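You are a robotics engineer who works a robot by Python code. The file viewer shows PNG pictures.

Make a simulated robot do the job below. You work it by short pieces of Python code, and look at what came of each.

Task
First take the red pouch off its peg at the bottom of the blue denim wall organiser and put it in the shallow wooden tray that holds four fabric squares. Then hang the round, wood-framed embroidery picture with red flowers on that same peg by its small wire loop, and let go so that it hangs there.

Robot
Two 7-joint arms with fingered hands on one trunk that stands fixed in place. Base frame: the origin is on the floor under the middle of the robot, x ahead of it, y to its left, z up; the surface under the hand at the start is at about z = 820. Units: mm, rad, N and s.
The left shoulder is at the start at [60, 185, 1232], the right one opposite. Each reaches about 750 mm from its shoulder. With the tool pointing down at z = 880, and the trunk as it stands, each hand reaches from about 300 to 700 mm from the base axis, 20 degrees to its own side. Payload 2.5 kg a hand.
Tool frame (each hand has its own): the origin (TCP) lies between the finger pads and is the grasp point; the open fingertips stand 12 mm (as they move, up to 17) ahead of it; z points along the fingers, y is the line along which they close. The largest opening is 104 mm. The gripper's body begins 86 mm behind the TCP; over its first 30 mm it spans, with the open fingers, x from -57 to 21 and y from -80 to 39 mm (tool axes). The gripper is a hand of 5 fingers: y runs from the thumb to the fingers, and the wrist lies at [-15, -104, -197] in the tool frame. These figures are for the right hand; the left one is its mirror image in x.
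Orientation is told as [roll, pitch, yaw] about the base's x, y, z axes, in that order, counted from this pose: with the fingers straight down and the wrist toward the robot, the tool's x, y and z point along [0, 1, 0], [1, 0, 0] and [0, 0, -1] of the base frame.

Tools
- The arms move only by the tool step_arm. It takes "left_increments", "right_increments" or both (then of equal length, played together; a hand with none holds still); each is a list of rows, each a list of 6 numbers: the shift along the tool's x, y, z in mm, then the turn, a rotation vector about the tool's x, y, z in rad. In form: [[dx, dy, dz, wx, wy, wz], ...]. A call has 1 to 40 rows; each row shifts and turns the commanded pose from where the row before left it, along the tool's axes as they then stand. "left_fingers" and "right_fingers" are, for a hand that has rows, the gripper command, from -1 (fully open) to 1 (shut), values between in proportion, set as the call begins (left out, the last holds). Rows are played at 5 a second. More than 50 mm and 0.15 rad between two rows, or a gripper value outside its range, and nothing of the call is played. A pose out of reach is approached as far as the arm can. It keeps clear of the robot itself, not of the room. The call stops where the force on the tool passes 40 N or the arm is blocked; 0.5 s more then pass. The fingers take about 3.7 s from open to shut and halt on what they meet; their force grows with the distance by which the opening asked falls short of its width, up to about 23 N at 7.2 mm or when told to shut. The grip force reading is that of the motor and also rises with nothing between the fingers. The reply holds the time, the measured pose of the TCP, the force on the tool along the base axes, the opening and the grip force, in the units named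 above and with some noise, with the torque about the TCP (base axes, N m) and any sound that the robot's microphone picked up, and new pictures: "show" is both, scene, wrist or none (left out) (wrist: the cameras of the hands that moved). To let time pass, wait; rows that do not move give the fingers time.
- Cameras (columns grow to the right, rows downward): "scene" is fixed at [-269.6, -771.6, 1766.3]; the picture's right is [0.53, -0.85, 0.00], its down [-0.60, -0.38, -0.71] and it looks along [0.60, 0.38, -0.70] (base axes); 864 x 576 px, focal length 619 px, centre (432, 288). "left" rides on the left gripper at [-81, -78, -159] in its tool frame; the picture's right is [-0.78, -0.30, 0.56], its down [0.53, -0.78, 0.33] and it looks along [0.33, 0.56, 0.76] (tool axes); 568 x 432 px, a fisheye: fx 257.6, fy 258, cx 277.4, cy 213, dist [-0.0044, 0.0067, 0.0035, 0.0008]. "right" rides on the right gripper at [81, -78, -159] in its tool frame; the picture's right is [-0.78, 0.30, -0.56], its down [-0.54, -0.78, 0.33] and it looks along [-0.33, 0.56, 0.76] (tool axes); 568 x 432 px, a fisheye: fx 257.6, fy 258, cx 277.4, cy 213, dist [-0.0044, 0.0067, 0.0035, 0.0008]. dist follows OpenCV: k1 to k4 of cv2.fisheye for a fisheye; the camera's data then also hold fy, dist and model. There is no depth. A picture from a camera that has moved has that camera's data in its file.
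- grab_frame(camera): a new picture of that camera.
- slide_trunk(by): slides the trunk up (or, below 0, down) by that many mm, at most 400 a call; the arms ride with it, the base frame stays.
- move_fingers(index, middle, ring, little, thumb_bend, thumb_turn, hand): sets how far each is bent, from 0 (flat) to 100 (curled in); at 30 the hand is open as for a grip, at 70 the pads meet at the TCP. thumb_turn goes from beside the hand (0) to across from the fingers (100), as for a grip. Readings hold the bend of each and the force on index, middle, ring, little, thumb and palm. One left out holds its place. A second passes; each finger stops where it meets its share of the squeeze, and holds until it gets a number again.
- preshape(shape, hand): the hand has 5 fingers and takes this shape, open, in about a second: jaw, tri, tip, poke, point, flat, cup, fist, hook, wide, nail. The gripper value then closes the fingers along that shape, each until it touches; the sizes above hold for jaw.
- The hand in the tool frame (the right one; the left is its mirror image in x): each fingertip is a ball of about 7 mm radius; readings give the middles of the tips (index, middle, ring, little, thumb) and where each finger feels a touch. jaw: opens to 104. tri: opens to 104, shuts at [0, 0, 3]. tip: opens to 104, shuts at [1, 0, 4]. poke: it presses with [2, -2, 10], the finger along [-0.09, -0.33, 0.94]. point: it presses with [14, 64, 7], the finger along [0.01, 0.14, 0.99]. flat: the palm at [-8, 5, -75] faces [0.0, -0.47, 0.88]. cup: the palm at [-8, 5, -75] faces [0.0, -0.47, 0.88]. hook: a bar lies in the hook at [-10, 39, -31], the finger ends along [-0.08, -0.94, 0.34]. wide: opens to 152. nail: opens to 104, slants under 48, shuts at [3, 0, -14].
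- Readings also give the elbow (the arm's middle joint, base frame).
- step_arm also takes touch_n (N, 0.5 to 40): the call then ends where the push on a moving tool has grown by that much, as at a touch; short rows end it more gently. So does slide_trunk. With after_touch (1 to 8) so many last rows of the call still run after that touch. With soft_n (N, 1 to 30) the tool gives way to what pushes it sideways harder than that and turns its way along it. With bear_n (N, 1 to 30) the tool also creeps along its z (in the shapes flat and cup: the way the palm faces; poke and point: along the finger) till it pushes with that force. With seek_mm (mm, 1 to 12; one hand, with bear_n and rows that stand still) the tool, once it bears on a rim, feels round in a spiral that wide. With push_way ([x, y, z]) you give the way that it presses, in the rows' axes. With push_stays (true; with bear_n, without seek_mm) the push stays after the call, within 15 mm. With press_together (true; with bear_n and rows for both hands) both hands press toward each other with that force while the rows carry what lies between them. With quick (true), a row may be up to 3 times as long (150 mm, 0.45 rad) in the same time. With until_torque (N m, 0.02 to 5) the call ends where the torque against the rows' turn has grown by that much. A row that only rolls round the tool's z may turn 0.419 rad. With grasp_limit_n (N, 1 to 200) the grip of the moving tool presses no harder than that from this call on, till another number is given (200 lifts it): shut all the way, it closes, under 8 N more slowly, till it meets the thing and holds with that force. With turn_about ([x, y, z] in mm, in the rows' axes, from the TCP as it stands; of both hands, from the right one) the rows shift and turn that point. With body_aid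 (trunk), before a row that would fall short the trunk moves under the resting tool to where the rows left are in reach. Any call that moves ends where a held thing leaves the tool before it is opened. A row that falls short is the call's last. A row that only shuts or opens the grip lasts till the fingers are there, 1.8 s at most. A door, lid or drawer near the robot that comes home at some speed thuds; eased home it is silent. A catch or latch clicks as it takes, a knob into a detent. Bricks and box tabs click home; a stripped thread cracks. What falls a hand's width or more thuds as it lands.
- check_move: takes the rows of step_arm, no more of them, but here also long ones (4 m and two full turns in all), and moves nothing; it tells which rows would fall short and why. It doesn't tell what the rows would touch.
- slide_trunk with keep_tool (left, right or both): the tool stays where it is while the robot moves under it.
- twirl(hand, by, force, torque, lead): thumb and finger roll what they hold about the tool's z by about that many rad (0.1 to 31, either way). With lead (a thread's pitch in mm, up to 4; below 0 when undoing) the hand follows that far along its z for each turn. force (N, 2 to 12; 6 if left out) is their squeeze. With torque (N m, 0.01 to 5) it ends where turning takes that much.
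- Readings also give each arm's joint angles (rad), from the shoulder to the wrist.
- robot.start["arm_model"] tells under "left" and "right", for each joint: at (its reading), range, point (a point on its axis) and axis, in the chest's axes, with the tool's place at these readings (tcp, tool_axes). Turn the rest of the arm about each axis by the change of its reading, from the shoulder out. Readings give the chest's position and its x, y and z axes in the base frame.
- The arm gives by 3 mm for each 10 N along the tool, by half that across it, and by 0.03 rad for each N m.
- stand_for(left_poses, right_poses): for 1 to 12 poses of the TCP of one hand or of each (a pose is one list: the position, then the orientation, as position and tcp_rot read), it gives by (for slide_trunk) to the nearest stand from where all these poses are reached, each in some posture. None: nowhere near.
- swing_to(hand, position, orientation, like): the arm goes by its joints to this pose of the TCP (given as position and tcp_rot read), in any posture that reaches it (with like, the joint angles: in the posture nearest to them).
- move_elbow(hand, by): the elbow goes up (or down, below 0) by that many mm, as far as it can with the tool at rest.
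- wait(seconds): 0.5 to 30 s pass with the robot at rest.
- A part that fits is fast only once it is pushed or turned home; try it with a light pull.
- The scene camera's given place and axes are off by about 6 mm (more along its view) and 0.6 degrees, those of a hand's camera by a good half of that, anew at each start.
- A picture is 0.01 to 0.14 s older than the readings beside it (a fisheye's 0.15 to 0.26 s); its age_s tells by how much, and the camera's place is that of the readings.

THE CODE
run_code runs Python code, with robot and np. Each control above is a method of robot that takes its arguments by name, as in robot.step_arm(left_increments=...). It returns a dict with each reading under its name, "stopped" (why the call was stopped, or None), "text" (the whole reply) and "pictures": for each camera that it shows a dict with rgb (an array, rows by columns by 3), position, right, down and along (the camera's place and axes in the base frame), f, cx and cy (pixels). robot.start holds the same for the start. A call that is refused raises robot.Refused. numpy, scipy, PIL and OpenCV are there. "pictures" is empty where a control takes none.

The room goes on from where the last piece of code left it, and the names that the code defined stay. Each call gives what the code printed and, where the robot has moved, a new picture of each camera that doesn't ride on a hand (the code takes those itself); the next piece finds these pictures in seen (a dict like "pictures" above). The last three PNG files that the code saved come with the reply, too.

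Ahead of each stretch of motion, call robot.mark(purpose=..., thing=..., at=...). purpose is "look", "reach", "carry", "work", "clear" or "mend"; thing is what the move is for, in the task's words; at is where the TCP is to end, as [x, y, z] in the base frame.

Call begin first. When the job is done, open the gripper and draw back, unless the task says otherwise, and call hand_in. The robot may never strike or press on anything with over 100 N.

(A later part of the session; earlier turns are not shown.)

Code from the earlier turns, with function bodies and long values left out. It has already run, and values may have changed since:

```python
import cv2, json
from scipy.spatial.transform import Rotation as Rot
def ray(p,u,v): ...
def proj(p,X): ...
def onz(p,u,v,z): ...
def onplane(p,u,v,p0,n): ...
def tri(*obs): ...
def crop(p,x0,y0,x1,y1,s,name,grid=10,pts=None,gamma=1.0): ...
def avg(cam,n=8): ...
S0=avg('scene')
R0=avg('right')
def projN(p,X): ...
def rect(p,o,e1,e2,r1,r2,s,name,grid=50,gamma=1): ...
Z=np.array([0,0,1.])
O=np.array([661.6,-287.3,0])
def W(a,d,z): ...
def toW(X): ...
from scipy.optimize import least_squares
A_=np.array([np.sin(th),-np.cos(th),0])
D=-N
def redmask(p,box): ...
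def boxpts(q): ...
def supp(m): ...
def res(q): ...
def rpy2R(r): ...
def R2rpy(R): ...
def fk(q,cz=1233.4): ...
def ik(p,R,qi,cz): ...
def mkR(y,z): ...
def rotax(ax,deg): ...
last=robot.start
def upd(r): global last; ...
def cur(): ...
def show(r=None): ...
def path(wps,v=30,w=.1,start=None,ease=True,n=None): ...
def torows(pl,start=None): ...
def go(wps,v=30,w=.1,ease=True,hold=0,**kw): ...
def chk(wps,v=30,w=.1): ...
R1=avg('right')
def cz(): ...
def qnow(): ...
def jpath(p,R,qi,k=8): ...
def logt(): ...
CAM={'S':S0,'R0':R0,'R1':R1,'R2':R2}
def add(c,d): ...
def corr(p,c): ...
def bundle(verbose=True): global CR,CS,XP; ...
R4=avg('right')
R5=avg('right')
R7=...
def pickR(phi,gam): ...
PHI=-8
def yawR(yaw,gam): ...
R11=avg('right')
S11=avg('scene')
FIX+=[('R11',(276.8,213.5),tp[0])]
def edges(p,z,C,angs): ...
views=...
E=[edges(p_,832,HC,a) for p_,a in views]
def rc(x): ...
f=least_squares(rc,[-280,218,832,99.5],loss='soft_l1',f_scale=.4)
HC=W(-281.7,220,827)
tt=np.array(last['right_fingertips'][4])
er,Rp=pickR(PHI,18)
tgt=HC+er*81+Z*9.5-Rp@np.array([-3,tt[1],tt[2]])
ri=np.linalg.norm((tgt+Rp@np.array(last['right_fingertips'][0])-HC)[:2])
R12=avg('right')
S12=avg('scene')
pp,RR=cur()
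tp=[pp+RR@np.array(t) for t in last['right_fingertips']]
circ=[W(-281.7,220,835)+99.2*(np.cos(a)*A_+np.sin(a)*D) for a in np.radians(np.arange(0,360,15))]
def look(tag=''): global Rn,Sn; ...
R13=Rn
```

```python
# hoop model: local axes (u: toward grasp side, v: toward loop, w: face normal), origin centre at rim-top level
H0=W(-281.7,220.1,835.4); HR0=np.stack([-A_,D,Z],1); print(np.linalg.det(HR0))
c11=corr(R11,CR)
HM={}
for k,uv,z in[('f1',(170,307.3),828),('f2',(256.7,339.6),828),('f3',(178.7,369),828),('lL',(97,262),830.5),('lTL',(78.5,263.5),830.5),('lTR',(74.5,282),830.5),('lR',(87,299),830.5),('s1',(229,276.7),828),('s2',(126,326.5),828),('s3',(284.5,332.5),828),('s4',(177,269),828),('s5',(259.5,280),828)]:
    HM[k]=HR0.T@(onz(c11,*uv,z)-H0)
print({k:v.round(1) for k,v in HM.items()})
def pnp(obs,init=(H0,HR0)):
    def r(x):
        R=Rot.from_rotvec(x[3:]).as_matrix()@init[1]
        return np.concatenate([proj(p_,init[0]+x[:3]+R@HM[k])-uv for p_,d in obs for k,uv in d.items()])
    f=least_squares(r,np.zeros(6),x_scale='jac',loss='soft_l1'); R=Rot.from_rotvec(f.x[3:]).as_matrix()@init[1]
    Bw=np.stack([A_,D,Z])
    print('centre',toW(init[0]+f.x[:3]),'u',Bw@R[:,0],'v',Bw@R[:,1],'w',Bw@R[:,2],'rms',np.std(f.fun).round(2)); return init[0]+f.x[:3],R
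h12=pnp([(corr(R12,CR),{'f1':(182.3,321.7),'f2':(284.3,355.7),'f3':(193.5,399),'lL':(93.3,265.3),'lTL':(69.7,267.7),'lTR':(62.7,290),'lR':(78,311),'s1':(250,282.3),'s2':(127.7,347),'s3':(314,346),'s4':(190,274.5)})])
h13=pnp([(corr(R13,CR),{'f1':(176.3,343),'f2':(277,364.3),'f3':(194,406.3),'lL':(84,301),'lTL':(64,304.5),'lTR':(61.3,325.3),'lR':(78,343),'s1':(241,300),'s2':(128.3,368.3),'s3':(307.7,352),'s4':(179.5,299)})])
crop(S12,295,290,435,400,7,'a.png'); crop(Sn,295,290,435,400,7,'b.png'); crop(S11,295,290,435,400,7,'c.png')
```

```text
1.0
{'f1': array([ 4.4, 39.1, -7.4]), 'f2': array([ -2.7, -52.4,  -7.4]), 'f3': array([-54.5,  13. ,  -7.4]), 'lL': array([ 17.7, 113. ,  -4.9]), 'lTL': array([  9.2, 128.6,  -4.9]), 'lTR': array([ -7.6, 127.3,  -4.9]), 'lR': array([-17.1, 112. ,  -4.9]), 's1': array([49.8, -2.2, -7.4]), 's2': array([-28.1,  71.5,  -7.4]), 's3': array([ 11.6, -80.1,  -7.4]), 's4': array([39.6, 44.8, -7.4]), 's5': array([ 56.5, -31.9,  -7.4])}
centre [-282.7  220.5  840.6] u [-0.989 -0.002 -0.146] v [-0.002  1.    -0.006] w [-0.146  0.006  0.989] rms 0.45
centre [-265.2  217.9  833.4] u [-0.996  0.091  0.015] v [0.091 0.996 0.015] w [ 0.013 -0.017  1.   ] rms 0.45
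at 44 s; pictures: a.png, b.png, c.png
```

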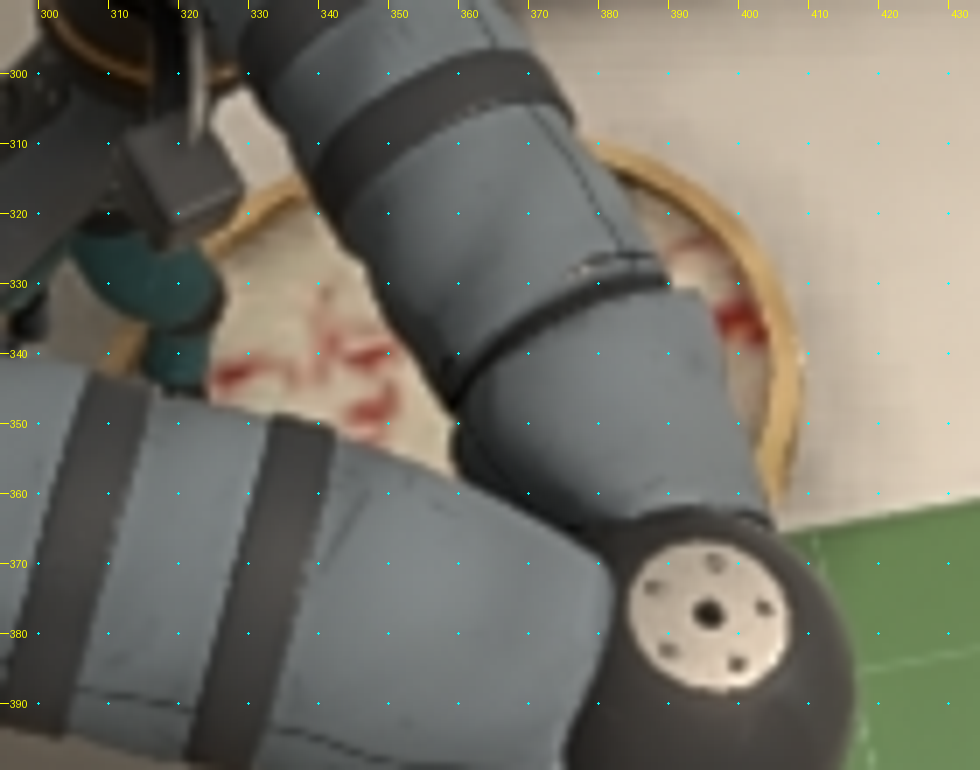

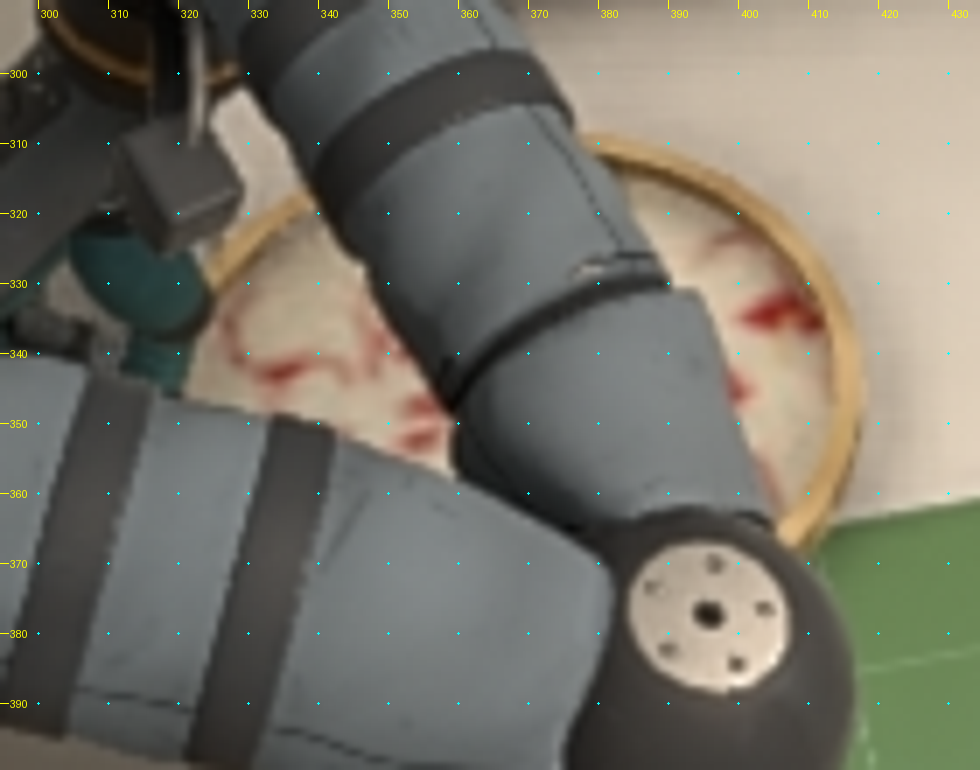

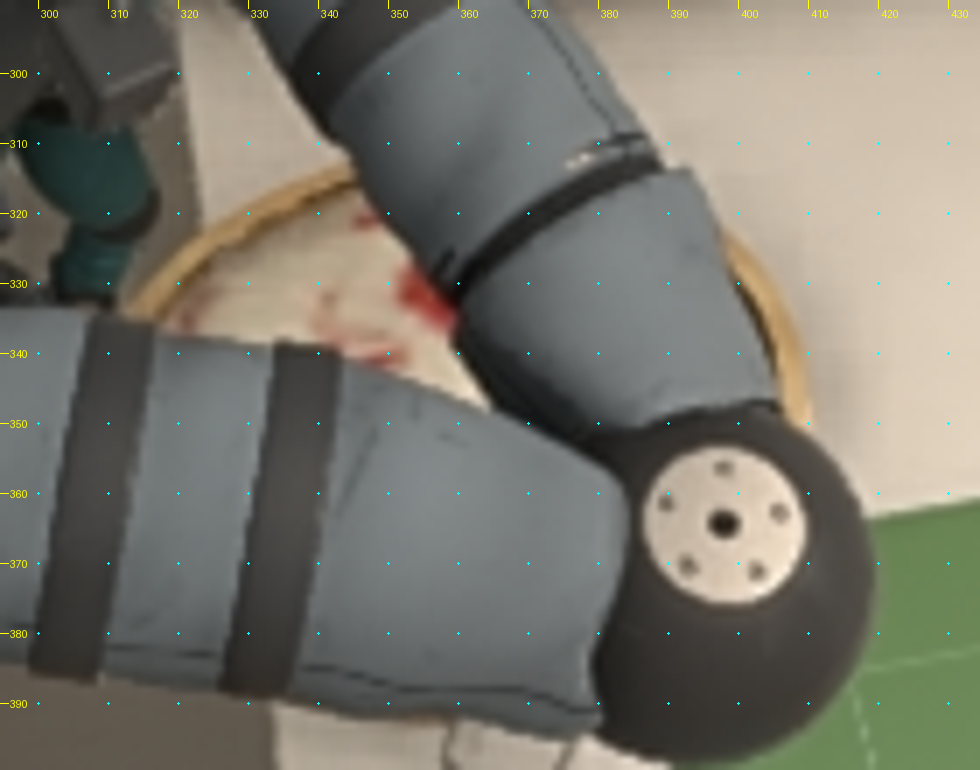

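```python
# finger geometry from the picture before closing
p12=W(-354.8,211.5,835.8); R12t=rpy2R([0.007,0.322,2.217]); c=corr(R12,CR)
for k,uv,x in[('tip',(277.5,213.5),6),('DIP',(281.5,198),13),('PIP',(299,184),15),('MCP',(341,171),19),('thIP',(269,257),13)]:
    print(k,(R12t.T@(onplane(c,*uv,p12+R12t[:,0]*x,R12t[:,0])-p12)).round(1))
pp,RR=cur(); c=corr(R13,CR)
for k,uv,x in[('DIP',(273,216),13),('PIP',(293,195.5),15),('thIP',(271,249),14)]:
    print(k,(RR.T@(onplane(c,*uv,pp+RR[:,0]*x,RR[:,0])-pp)).round(1))
def graspH(theta,psi,beta,r=83):
    # hoop axes: u right (seen from the face, loop up), v loop, w face
    t,s,b=np.radians([theta,psi,beta]); out=np.array([np.sin(s),np.cos(s),0]); w=np.array([0,0,1.])
    return np.array([r*np.sin(t),r*np.cos(t),-6]),mkR(-np.cos(b)*w+np.sin(b)*out,-np.cos(b)*out-np.sin(b)*w)
LOOP=np.array([0.3,112.5,-5.5])
def hangH(loop,yaw,pitch=0,roll=0):
    R=rotax(Z,-yaw)@rotax(A_,-pitch)@rotax(D,roll)@np.stack([A_,Z,D],1); return loop-R@LOOP,R
def toolof(H,G): return H[0]+H[1]@G[0],H[1]@G[1]
seeds=[np.array(s) for s in([.9,1.1,-.85,2.3,1.7,-1.6,-1.5],[0,1,-1,1.8,1,-.8,-1.5],[1.26,1.35,-.87,.5,1.76,-1.6,-1.9])]
for th_,ps in[(33,0),(40,10),(50,20)]:
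  G=graspH(th_,ps,15)
  for yaw in(22,28,34,40):
    T=toolof(hangH(W(3.4,58,1137),yaw,3),G); o=[]
    for c_ in(1150,1230,1290):
        q,e=ik(*T,seeds[2],c_); o.append((round(e,1),round(q[3],2)))
    print(th_,ps,yaw,'wrist',toW(T[0]+T[1]@[-15,-104,-197]),'cam',toW(T[0]+T[1]@[81,-78,-159]),o,q.round(2))
G=graspH(33,0,15); Hp=(W(-298,218,832),rotax(Z,-30)@HR0); T=toolof(Hp,G); print('loop',toW(Hp[0]+Hp[1]@LOOP),'tcp',toW(T[0]))
for c_ in(1150,1230,1290):
    for s_ in seeds[:2]:
        q,e=ik(*T,s_,c_); J=fk(q,c_)[2]; print(c_,q.round(2),round(e,1),'elbow',toW(J[3]),'wrist',toW(J[5]))
print(robot.stand_for(right_poses=[list(T[0])+list(R2rpy(T[1]))])['text'])
T2=toolof(hangH(W(3.4,58,1137),30,3),G); print(robot.stand_for(right_poses=[list(T[0])+list(R2rpy(T[1])),list(T2[0])+list(R2rpy(T2[1]))])['text'])
```

```text
tip [ 6.  43.8  8.7]
DIP [13.  50.7 -3.4]
PIP [ 15.   50.5 -29.8]
MCP [ 19.   27.7 -82.6]
thIP [ 13.  -10.1 -19.5]
DIP [13. 30. -3.]
PIP [ 15.   37.5 -28.8]
thIP [ 14.   -6.6 -22.6]
33 0 22 wrist [   4.8  214.4 1265.2] cam [ -71.7  147.5 1233.5] [(np.float64(5.3), np.float64(0.15)), (np.float64(0.0), np.float64(0.42)), (np.float64(0.0), np.float64(0.44))] [ 1.37  0.69 -0.92  0.44  1.66 -1.03 -0.89]
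33 0 28 wrist [ -11.5  213.6 1265.2] cam [ -80.6  139.1 1233.5] [(np.float64(0.0), np.float64(0.52)), (np.float64(0.0), np.float64(0.71)), (np.float64(0.0), np.float64(0.72))] [ 1.27  0.8  -0.92  0.72  1.55 -0.94 -0.6 ]
33 0 34 wrist [ -27.7  211.2 1265.2] cam [ -88.6  129.9 1233.5] [(np.float64(0.0), np.float64(0.75)), (np.float64(0.0), np.float64(0.89)), (np.float64(0.0), np.float64(0.9))] [ 1.2   0.86 -0.88  0.9   1.39 -0.91 -0.35]
33 0 40 wrist [ -43.5  207.1 1265.2] cam [ -95.7  119.9 1233.5] [(np.float64(0.0), np.float64(0.9)), (np.float64(0.0), np.float64(1.02)), (np.float64(0.0), np.float64(1.03))] [ 1.12  0.88 -0.79  1.03  1.2  -0.92 -0.12]
40 10 22 wrist [  38.3  228.5 1254.1] cam [ -41.4  159.4 1239.5] [(np.float64(26.3), np.float64(0.15)), (np.float64(19.0), np.float64(0.15)), (np.float64(19.6), np.float64(0.15))] [ 1.44  0.61 -0.9   0.15  1.77 -1.12 -1.  ]
40 10 28 wrist [  20.3  231.2 1254.1] cam [ -51.7  154.1 1239.5] [(np.float64(12.0), np.float64(0.15)), (np.float64(4.3), np.float64(0.15)), (np.float64(4.9), np.float64(0.15))] [ 1.44  0.61 -0.9   0.15  1.74 -1.07 -0.91]
40 10 34 wrist [   2.1  232.  1254.1] cam [ -61.5  147.9 1239.5] [(np.float64(0.0), np.float64(0.35)), (np.float64(0.0), np.float64(0.59)), (np.float64(0.0), np.float64(0.58))] [ 1.29  0.78 -0.91  0.58  1.65 -0.96 -0.56]
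40 10 40 wrist [ -16.1  230.9 1254.1] cam [ -70.5  140.6 1239.5] [(np.float64(0.0), np.float64(0.7)), (np.float64(0.0), np.float64(0.83)), (np.float64(0.0), np.float64(0.82))] [ 1.2   0.87 -0.89  0.82  1.51 -0.89 -0.27]
50 20 22 wrist [  72.2  243.3 1234. ] cam [  -7.7  173.1 1236.8] [(np.float64(47.5), np.float64(0.15)), (np.float64(42.8), np.float64(0.15)), (np.float64(45.1), np.float64(0.15))] [ 1.39  0.64 -0.81  0.15  1.79 -1.16 -0.94]
50 20 28 wrist [  52.5  249.5 1234. ] cam [ -19.7  171.3 1236.8] [(np.float64(31.2), np.float64(0.15)), (np.float64(26.3), np.float64(0.15)), (np.float64(28.7), np.float64(0.15))] [ 1.39  0.65 -0.85  0.15  1.82 -1.11 -0.87]
50 20 34 wrist [  32.2  253.6 1234. ] cam [ -31.4  168.3 1236.8] [(np.float64(14.8), np.float64(0.15)), (np.float64(9.6), np.float64(0.15)), (np.float64(12.1), np.float64(0.15))] [ 1.38  0.65 -0.86  0.15  1.81 -1.07 -0.79]
50 20 40 wrist [  11.6  255.5 1234. ] cam [ -42.8  164.  1236.8] [(np.float64(0.0), np.float64(0.33)), (np.float64(0.0), np.float64(0.52)), (np.float64(0.0), np.float64(0.45))] [ 1.27  0.77 -0.88  0.45  1.76 -0.97 -0.54]
loop [-354.5  315.3  826.5] tcp [-372.   255.7  826. ]
1150 [-0.78  1.43 -0.81  2.51 -0.86 -0.95 -1.45] 18.4 elbow [-328.6  558.3 1104.1] wrist [-464.8  398.6  957.8]
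1150 [-1.15  1.33 -0.39  2.51 -0.82 -0.85 -1.56] 18.4 elbow [-355.4  577.6 1104.2] wrist [-464.8  398.6  957.9]
1230 [ 0.07  1.27 -1.67  2.28 -0.82 -1.   -1.34] 0.0 elbow [-315.8  527.  1132.4] wrist [-466.6  389.9  977.9]
1230 [-0.37  1.25 -1.18  2.28 -0.81 -0.9  -1.46] 0.0 elbow [-341.2  550.2 1132.8] wrist [-466.6  389.9  977.9]
1290 [ 0.12  1.11 -1.73  2.01 -0.87 -0.96 -1.22] 0.0 elbow [-323.3  507.8 1153.9] wrist [-466.6  389.9  977.9]
1290 [-0.34  1.09 -1.18  2.01 -0.88 -0.79 -1.4 ] 0.0 elbow [-362.3  543.  1154.3] wrist [-466.6  389.9  977.9]
by: 200.0
by: None
at 44 s; pictures: scene
```

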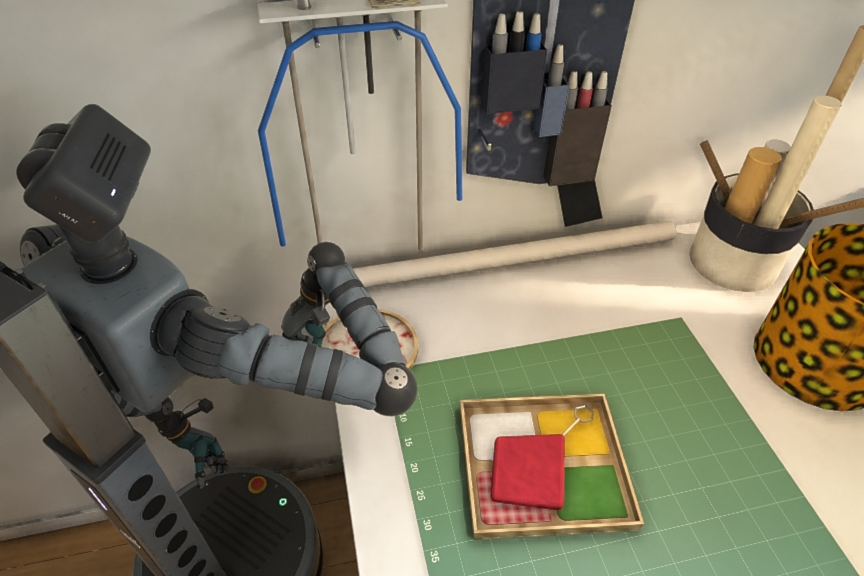

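```python
Lp=h13[0]+h13[1]@LOOP; print(toW(Lp))
pk=np.array([2.6,0.3,3.4])
p,R=cur()
for yaw,gam in[(127,0),(127,10),(140,5)]:
    Rd=yawR(yaw,gam); f=lambda a,d,z:(W(a,d,z)-Rd@pk,Rd)
    print(yaw,gam); chk([(p+Z*28+er*3,R),f(-255.3,330,868),f(-255.3,330,831),f(-365,312,831)],v=35)
for yaw in(24,28,32,36):
    T2=toolof(hangH(W(3.4,58,1137-180),yaw,3),G)
    mid=(W(-150,250,950),yawR(40,35))
    print(yaw,robot.check_move(right_increments=torows([mid,T2]))['text'].split('\n')[0])
```

```text
[-255.4  330.   829.6]
127 0
12 every row is in reach
right fingertips at the last pose, as now bent (base frame): [[170.0, -238.0, 829.0], [186.0, -231.0, 830.0], [198.0, -221.0, 834.0], [195.0, -190.0, 846.0], [174.0, -242.0, 841.0]]
127 10
12 every row is in reach
right fingertips at the last pose, as now bent (base frame): [[170.0, -238.0, 826.0], [186.0, -231.0, 827.0], [198.0, -221.0, 831.0], [194.0, -189.0, 839.0], [173.0, -241.0, 838.0]]
140 5
12 every row is in reach
right fingertips at the last pose, as now bent (base frame): [[168.0, -242.0, 827.0], [181.0, -231.0, 829.0], [191.0, -219.0, 833.0], [180.0, -188.0, 843.0], [172.0, -244.0, 840.0]]
24 every row is in reach
28 every row is in reach
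32 every row is in reach
36 every row is in reach
at 44 s; pictures: scene
```

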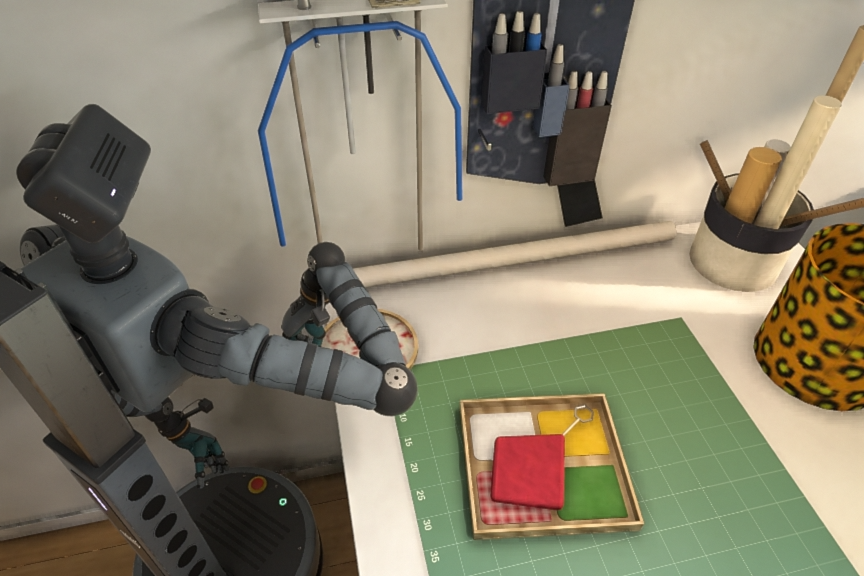

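```python
Rd=yawR(135,0); fd=lambda a,d,z:(W(a,d,z)-Rd@pk,Rd)
robot.mark(purpose='mend',thing='embroidery picture',at=[float(x) for x in fd(-255.4,330,830)[0]])
p,R=cur()
go([(p+Z*12+er*5,R),(p+Z*34+D*8,R),fd(-255.4,330,866)],v=28)
upd(robot.preshape(shape='poke',hand='right')); show(); logt()
look(); R14=Rn
rect(corr(R14,CR),O+Z*829,A_,D,(-340,-180),(250,400),5,'c.png',grid=10)
```

```text
9 rows
t 45.8 stop None W [-254.3  328.   869.4] rot [-0.004, -0.008, 2.357] F [0.6, -0.6, -0.3] M [0.03, 0.0, -0.02]
  gap 0.0 grip 0.0 bend [60.0, 64.0, 64.0, 44.0, 81.0, 100.0] ff [0.0, 0.0, 0.1, 0.1, 0.0, 0.0]
  tips [[5.5, 19.5, 5.2], [-10.6, 14.9, 3.3], [-27.5, 14.2, 0.4], [-43.3, 41.8, -11.6], [5.2, 13.4, -7.5]] q [0.73, 1.55, -0.705, 1.843, 2.157, -1.887, -1.967] elb [-290.8  526.6 1059.6] chest [1.6, -2.7, 1063.9]
   right joints allow a turn about the tool's z of [2.094, -0.175]
t 47.4 stop None W [-254.2  327.7  869.3] rot [-0.003, -0.006, 2.359] F [-0.6, 0.3, -0.1] M [0.04, 0.01, 0.01]
  gap 0.0 grip 0.1 bend [70.0, 90.0, 93.0, 93.0, 100.0, 96.0] ff [0.0, 0.1, 0.1, 0.1, 0.1, 0.1]
  tips [[1.9, 4.5, 3.8], [-8.7, -3.9, -42.6], [-25.5, -6.7, -52.8], [-38.3, -7.7, -57.7], [9.7, 0.6, -39.9]] q [0.731, 1.548, -0.705, 1.845, 2.155, -1.887, -1.963] elb [-290.8  526.6 1059.6] chest [1.6, -2.7, 1063.9]
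at 47 s; pictures: scene, a.png, b.png, c.png
```

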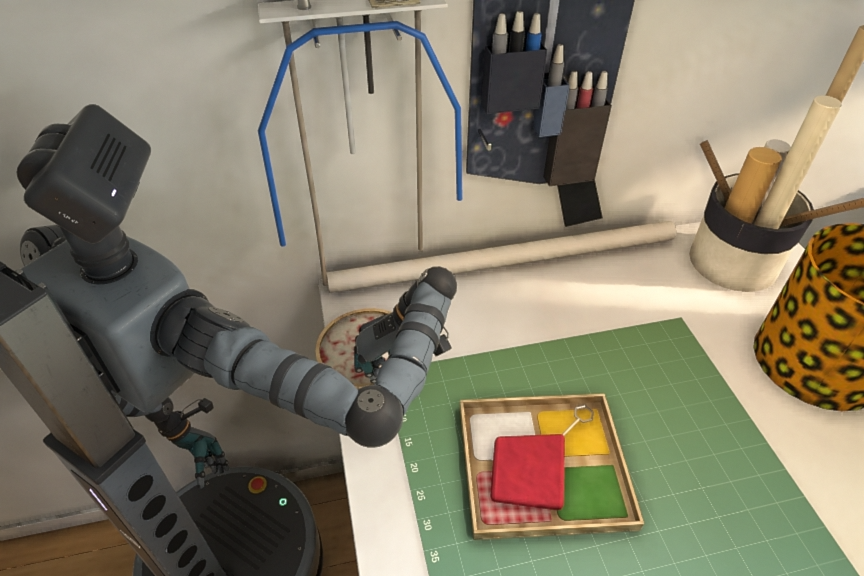

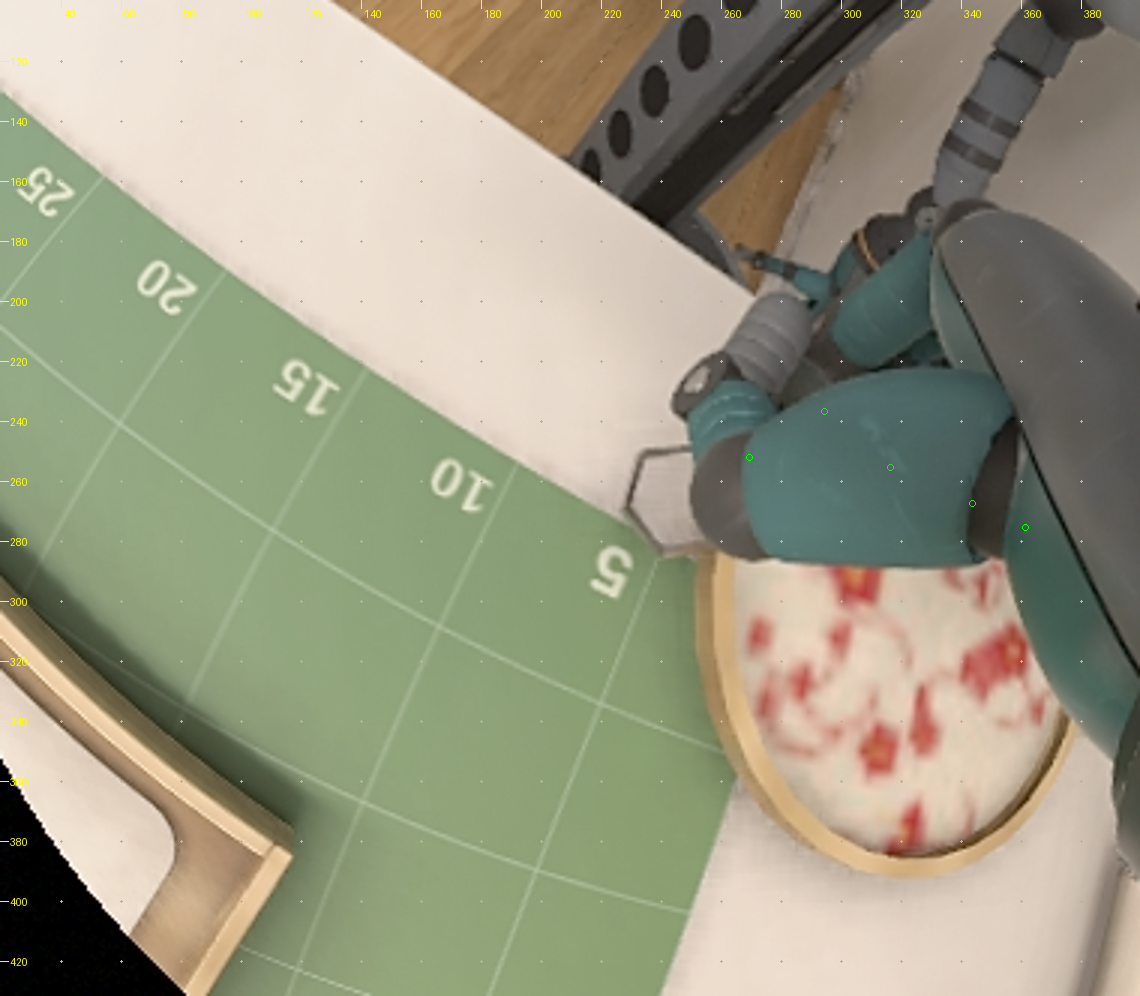

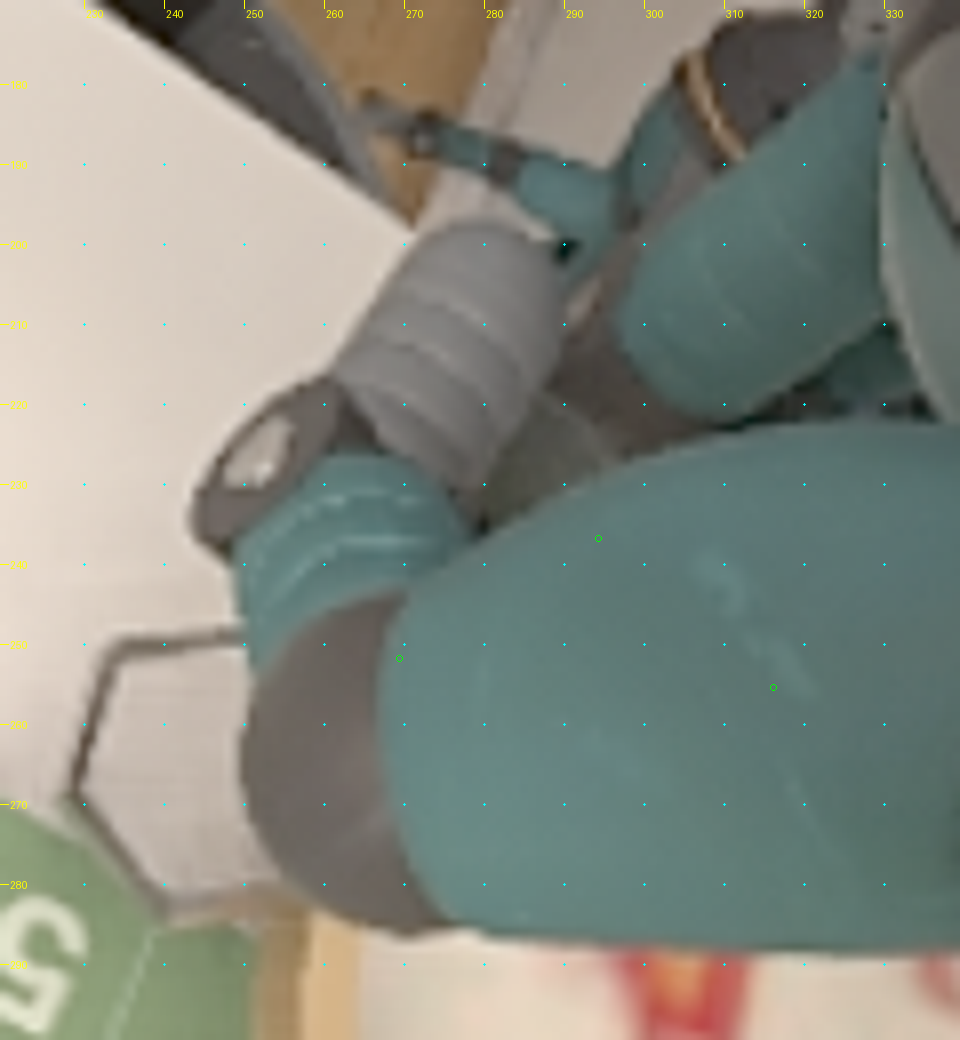

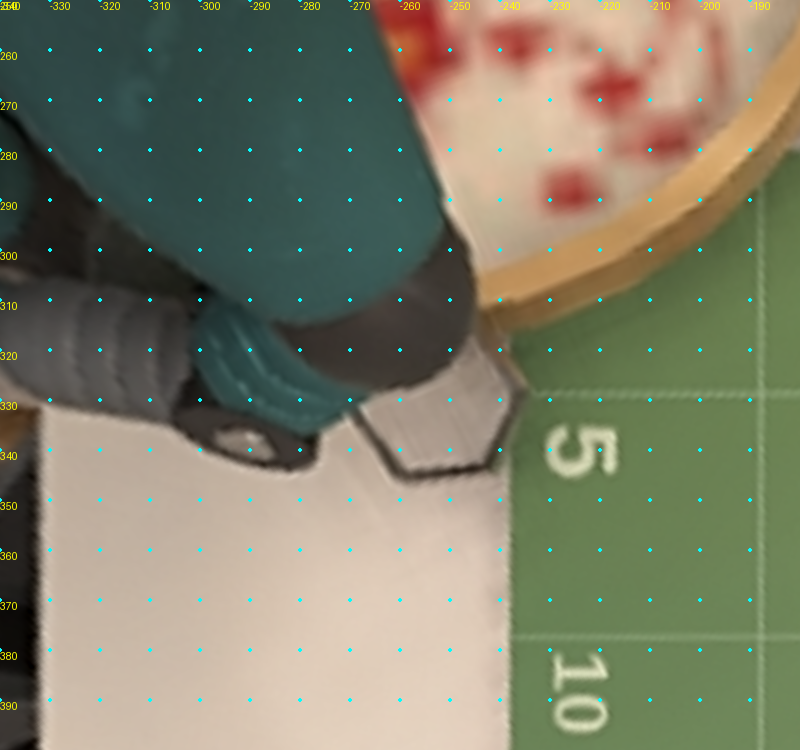

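```python
pk=np.array([1.9,4.5,3.8])
robot.mark(purpose='work',thing='embroidery picture',at=[float(x) for x in fd(-362,314,829)[0]])
r=go([fd(-253.5,330,850),fd(-253.5,330,829)],v=10,touch_n=3)
if r['stopped'] is None and abs(r['right_ft_force'][2])<2.5 and r['right_finger forces'][0]<1.5:
    go([fd(-295,331,829),fd(-335,325,829)],v=12)
look(); R15=Rn
rect(corr(R15,CR),O+Z*829,A_,D,(-420,-170),(100,400),3.5,'c.png',grid=20)
```

```text
5 rows
t 49.4 stop None W [-249.8  328.4  832.1] rot [0.0, 0.002, 2.356] F [0.5, -0.2, 1.0] M [-0.04, 0.0, 0.04]
  gap 0.0 grip 0.1 bend [71.0, 93.0, 95.0, 96.0, 100.0, 100.0] ff [0.0, 0.1, 0.0, 0.0, 0.0, 0.1]
  tips [[1.6, -0.5, 2.1], [-9.1, -3.8, -47.1], [-25.3, -7.7, -54.8], [-37.0, -7.7, -60.8], [5.6, -3.2, -41.5]] q [0.663, 1.529, -0.757, 1.819, 2.08, -1.798, -2.037] elb [-288.5  524.1 1055.1] chest [1.6, -2.7, 1063.9]
   right joints allow a turn about the tool's z of [2.269, -1.571]
9 rows
t 51.6 stop None W [-329.7  323.2  833.2] rot [0.0, 0.004, 2.356] F [0.4, 0.3, 0.3] M [0.01, 0.01, -0.01]
  gap 0.0 grip 0.1 bend [71.0, 93.0, 95.0, 96.0, 100.0, 100.0] ff [0.0, 0.0, 0.0, 0.0, 0.0, 0.0]
  tips [[1.6, -0.5, 2.1], [-9.1, -3.8, -47.1], [-25.3, -7.7, -54.8], [-37.0, -7.7, -60.8], [5.6, -3.2, -41.5]] q [0.614, 1.7, -0.813, 2.192, 2.161, -1.538, -1.899] elb [-307.5  545.  1089.2] chest [1.3, -2.5, 1063.9]
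   right joints allow a turn about the tool's z of [1.396, -1.571]
at 52 s; pictures: scene, a.png, b.png, c.png
```

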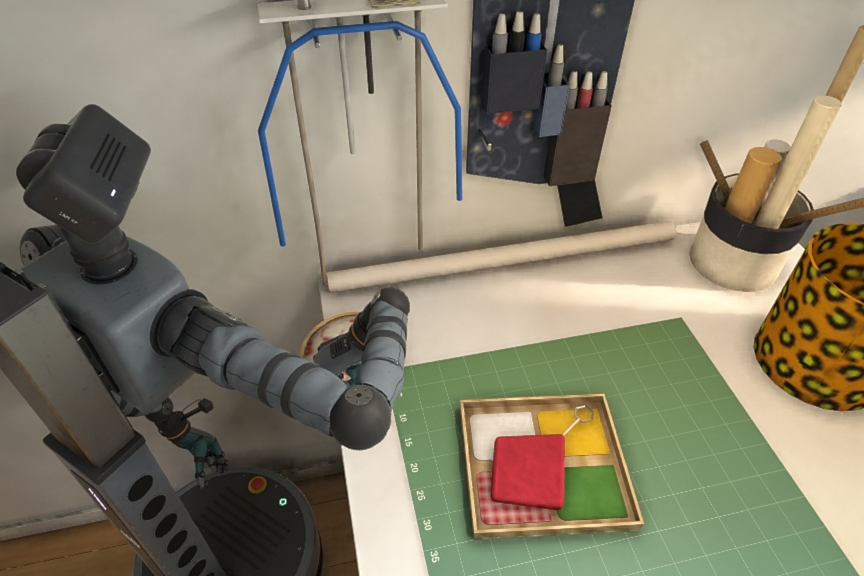

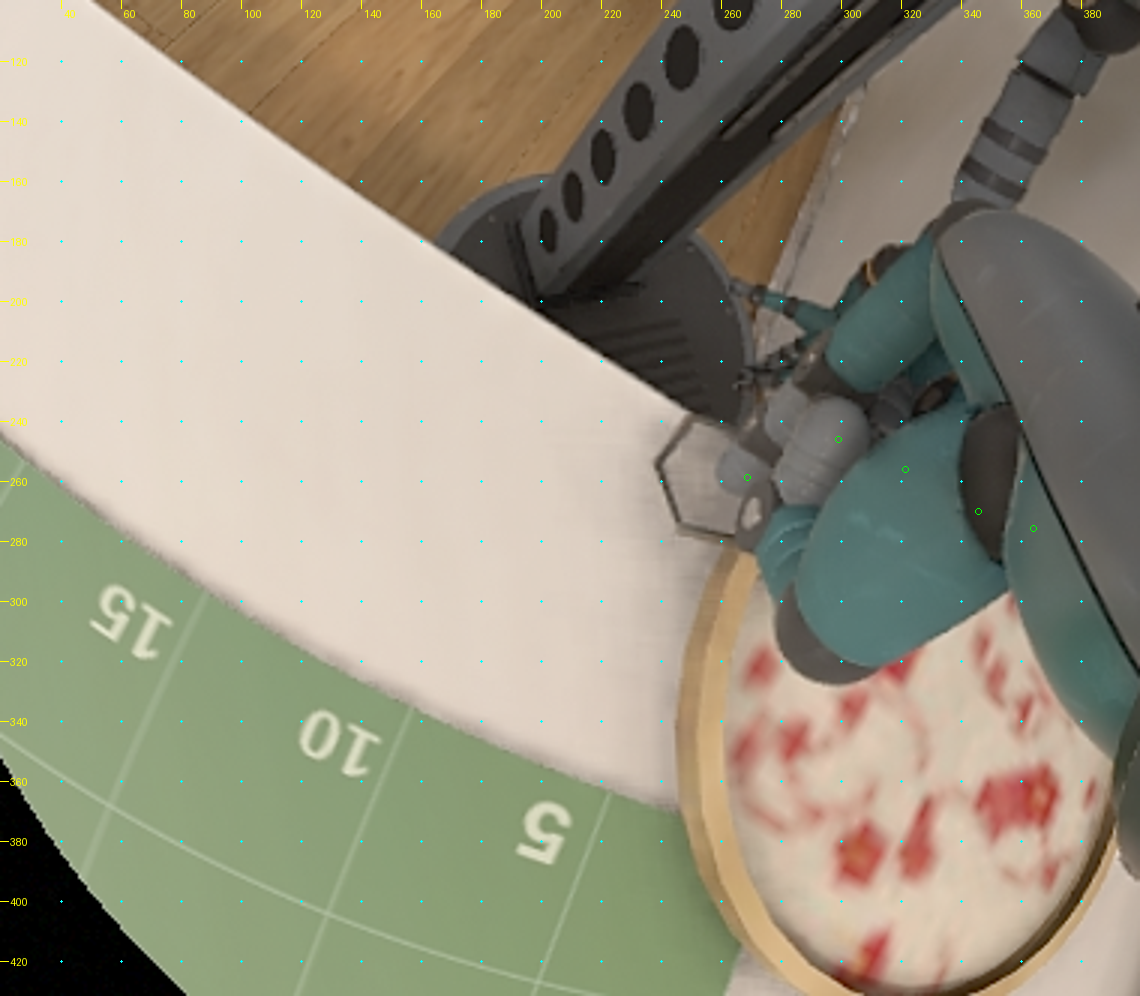

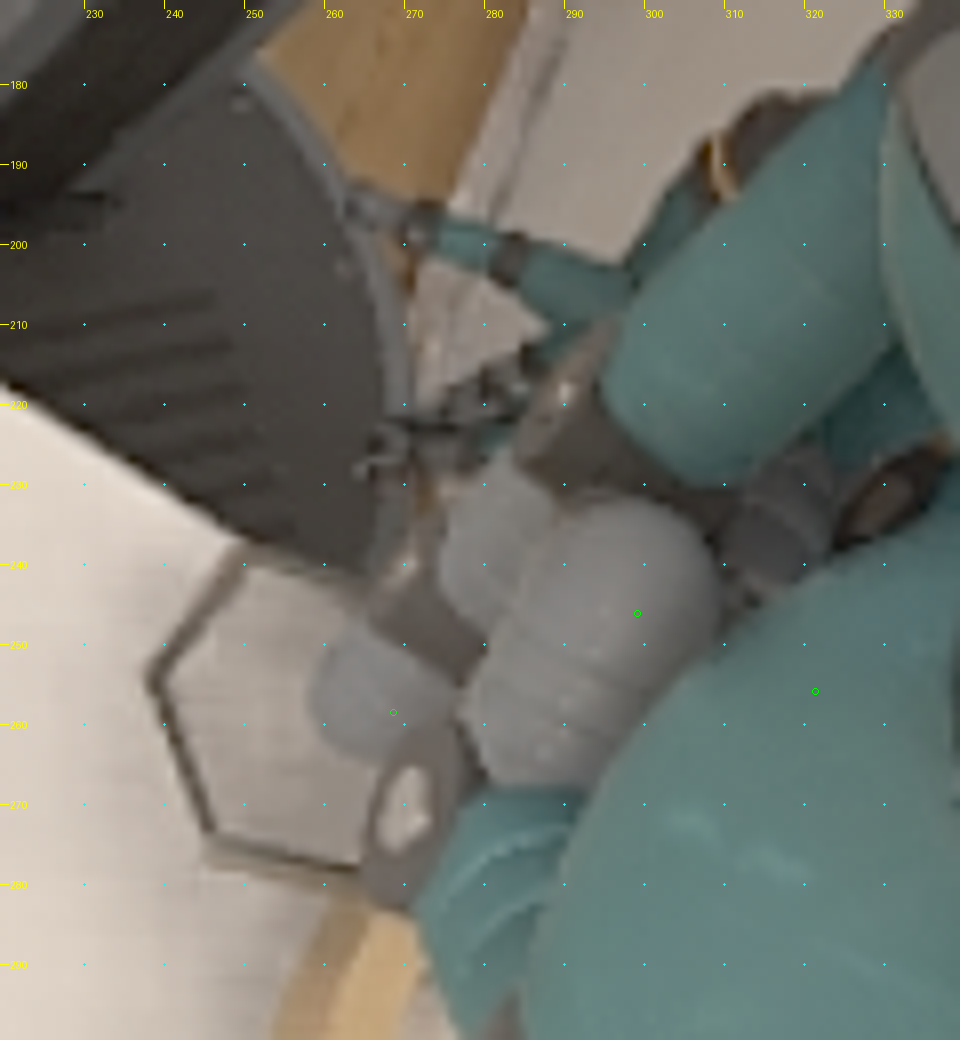

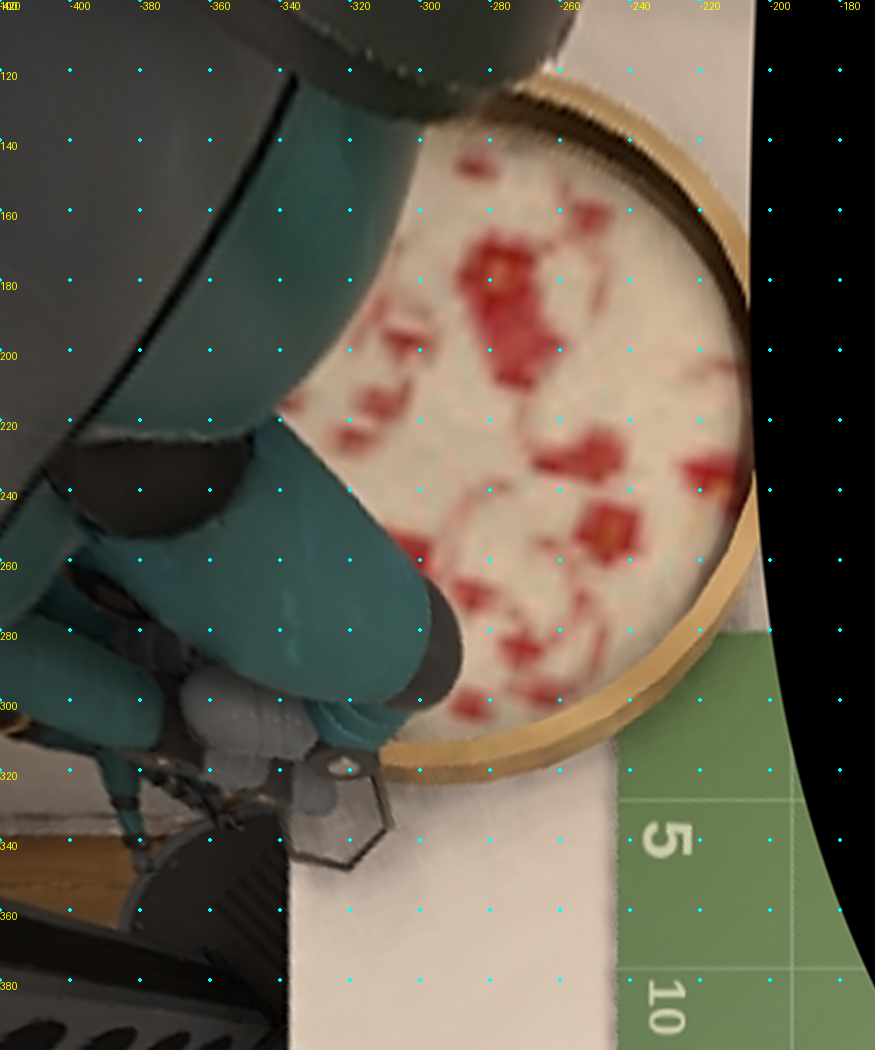

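```python
def pnp2(obs,z=832.5,x0=(-290,220,-15)):
    def r(x):
        R=rotax(Z,x[2])@HR0; return np.concatenate([proj(p_,W(x[0],x[1],z)+R@HM[k])-uv for p_,d in obs for k,uv in d.items()])
    f=least_squares(r,x0); print('flat',f.x,np.std(f.fun).round(2)); return W(f.x[0],f.x[1],z),rotax(Z,f.x[2])@HR0
ob=[(corr(R15,CR),{'f2':(366,365),'f3':(306,384),'lTL':(250.3,238),'lTR':(238.7,254.5),'lR':(246,275.5),'s2':(273.3,321.3),'s3':(383,364)})]
h15=pnp(ob); h15f=pnp2(ob)
for a_,rho in[(-296,15),(-303,21),(-308,27)]:
    Hp=(W(a_,218,832),rotax(Z,-rho)@HR0); T=toolof(Hp,graspH(33,0,15)); print('loop',toW(Hp[0]+Hp[1]@LOOP),'tcp',toW(T[0]))
    for c_ in(1260,):
        q,e=ik(*T,np.array([0.1,1.2,-1.6,2.1,-.8,-1,-1.3]),c_); J=fk(q,c_)[2]; print(c_,q.round(2),round(e,1),'elbow',toW(J[3]),'wrist',toW(J[5]))
    # same way as it would be with the trunk 200 higher
    p,R=cur(); dz=-Z*200
    pre=(T[0]-A_*45+D*10+dz,T[1])
    rows=torows(path([(p+dz+Z*25,R),(W(-385,320,860)+dz,yawR(165,35)),pre,(T[0]+dz,T[1])],45,.14))
    print(robot.check_move(right_increments=rows)['text'].split('\n')[0])
```

```text
centre [-295.6  221.9  831.1] u [-0.962 -0.272 -0.023] v [-0.272  0.962 -0.014] w [-0.026  0.007  1.   ] rms 0.44
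flat [-295.185  222.797  -15.429] 0.56
loop [-325.4  326.6  826.5] tcp [-357.7  273.5  826. ]
1260 [ 0.09  1.37 -1.65  2.06 -1.09 -0.64 -1.19] 0.0 elbow [-309.8  532.4 1186.5] wrist [-414.4  427.7  977.9]
right hand would fall short: row 13 (row 13: joint 4 at its end (1 is at the shoulder); short by 3.0 mm and 0.07 rad; another posture of the arm reaches the last pose; with body_aid the robot looks for a place from which the rows are in reach)
loop [-343.6  322.9  826.5] tcp [-370.1  266.8  826. ]
1260 [ 0.07  1.29 -1.67  2.11 -0.97 -0.79 -1.26] 0.0 elbow [-314.8  528.7 1167.5] wrist [-442.7  414.2  977.9]
right hand would fall short: row 13 (row 13: joint 4 at its end (1 is at the shoulder); short by 7.0 mm and 0.14 rad; another posture of the arm reaches the last pose; with body_aid the robot looks for a place from which the rows are in reach)
loop [-359.3  318.1  826.5] tcp [-379.9  259.5  826. ]
1260 [ 0.04  1.21 -1.67  2.14 -0.89 -0.94 -1.3 ] 0.0 elbow [-321.7  523.6 1146.9] wrist [-467.4  398.5  977.9]
right hand would fall short: row 13 (row 13: joint 4 at its end (1 is at the shoulder); short by 7.0 mm and 0.105 rad; another posture of the arm reaches the last pose; with body_aid the robot looks for a place from which the rows are in reach)
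at 52 s; pictures: scene
```

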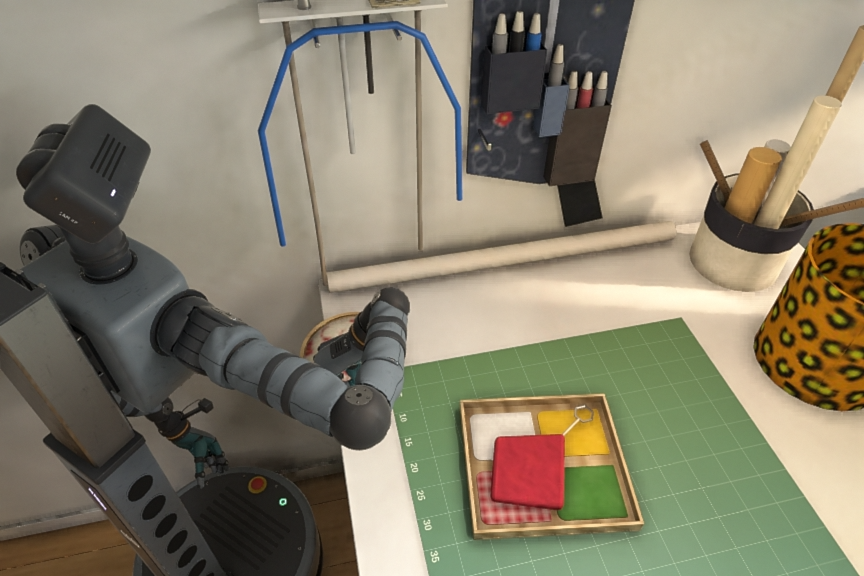

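```python
p,R=cur()
go([(p-A_*19-D*7-Z*1,R)],v=8)
robot.mark(purpose='reach',thing='embroidery picture',at=[float(x) for x in W(-370,268,835)])
p,R=cur()
go([(p+Z*45+A_*1,R)],v=18)
upd(robot.slide_trunk(by=195,keep_tool='right')); show()
look(); R16=Rn; S16=Sn
rect(corr(R16,CR),O+Z*829,A_,D,(-420,-170),(100,400),3.5,'c.png',grid=20)
```

```text
4 rows
t 52.6 stop None W [-348.7  315.5  830.9] rot [0.0, 0.004, 2.356] F [-0.4, 0.2, 0.3] M [0.0, 0.0, 0.01]
  gap 0.0 grip 0.1 bend [71.0, 93.0, 95.0, 96.0, 100.0, 100.0] ff [0.2, 0.1, 0.1, 0.1, 0.0, 0.0]
  tips [[1.6, -0.5, 2.1], [-9.1, -3.8, -47.1], [-25.3, -7.7, -54.8], [-37.0, -7.7, -60.8], [5.6, -3.2, -41.5]] q [0.611, 1.686, -0.812, 2.265, 2.149, -1.496, -1.826] elb [-303.8  538.5 1084.5] chest [1.3, -2.4, 1063.9]
   right joints allow a turn about the tool's z of [1.222, -1.396]
4 rows
t 53.8 stop None W [-346.4  315.6  877.7] rot [-0.002, 0.004, 2.356] F [0.0, 0.4, -0.4] M [-0.02, 0.01, -0.05]
  gap 0.0 grip 0.1 bend [71.0, 93.0, 95.0, 96.0, 100.0, 100.0] ff [0.0, 0.0, 0.0, 0.1, 0.0, 0.1]
  tips [[1.6, -0.5, 2.1], [-9.1, -3.8, -47.1], [-25.3, -7.7, -54.8], [-37.0, -7.7, -60.8], [5.6, -3.2, -41.5]] q [0.689, 1.716, -0.703, 2.269, 2.279, -1.616, -1.766] elb [-311.5  546.5 1094.6] chest [1.3, -2.4, 1063.9]
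   right joints allow a turn about the tool's z of [1.222, -1.396]
t 57.1 stop None W [-344.9  315.1  875.7] rot [0.0, 0.002, 2.356] F [0.7, 0.2, 0.5] M [-0.02, -0.02, -0.02]
  gap 0.0 grip 0.2 bend [71.0, 93.0, 95.0, 96.0, 100.0, 100.0] ff [0.1, 0.0, 0.0, 0.1, 0.0, 0.0]
  tips [[1.6, -0.5, 2.1], [-9.1, -3.8, -47.1], [-25.3, -7.7, -54.8], [-37.0, -7.7, -60.8], [5.6, -3.2, -41.5]] q [0.421, 1.403, -1.079, 2.0, 1.791, -1.237, -1.974] elb [-285.7  513.9 1206.3] chest [-0.4, -1.4, 1257.6]
at 57 s; pictures: scene, a.png, b.png, c.png
```

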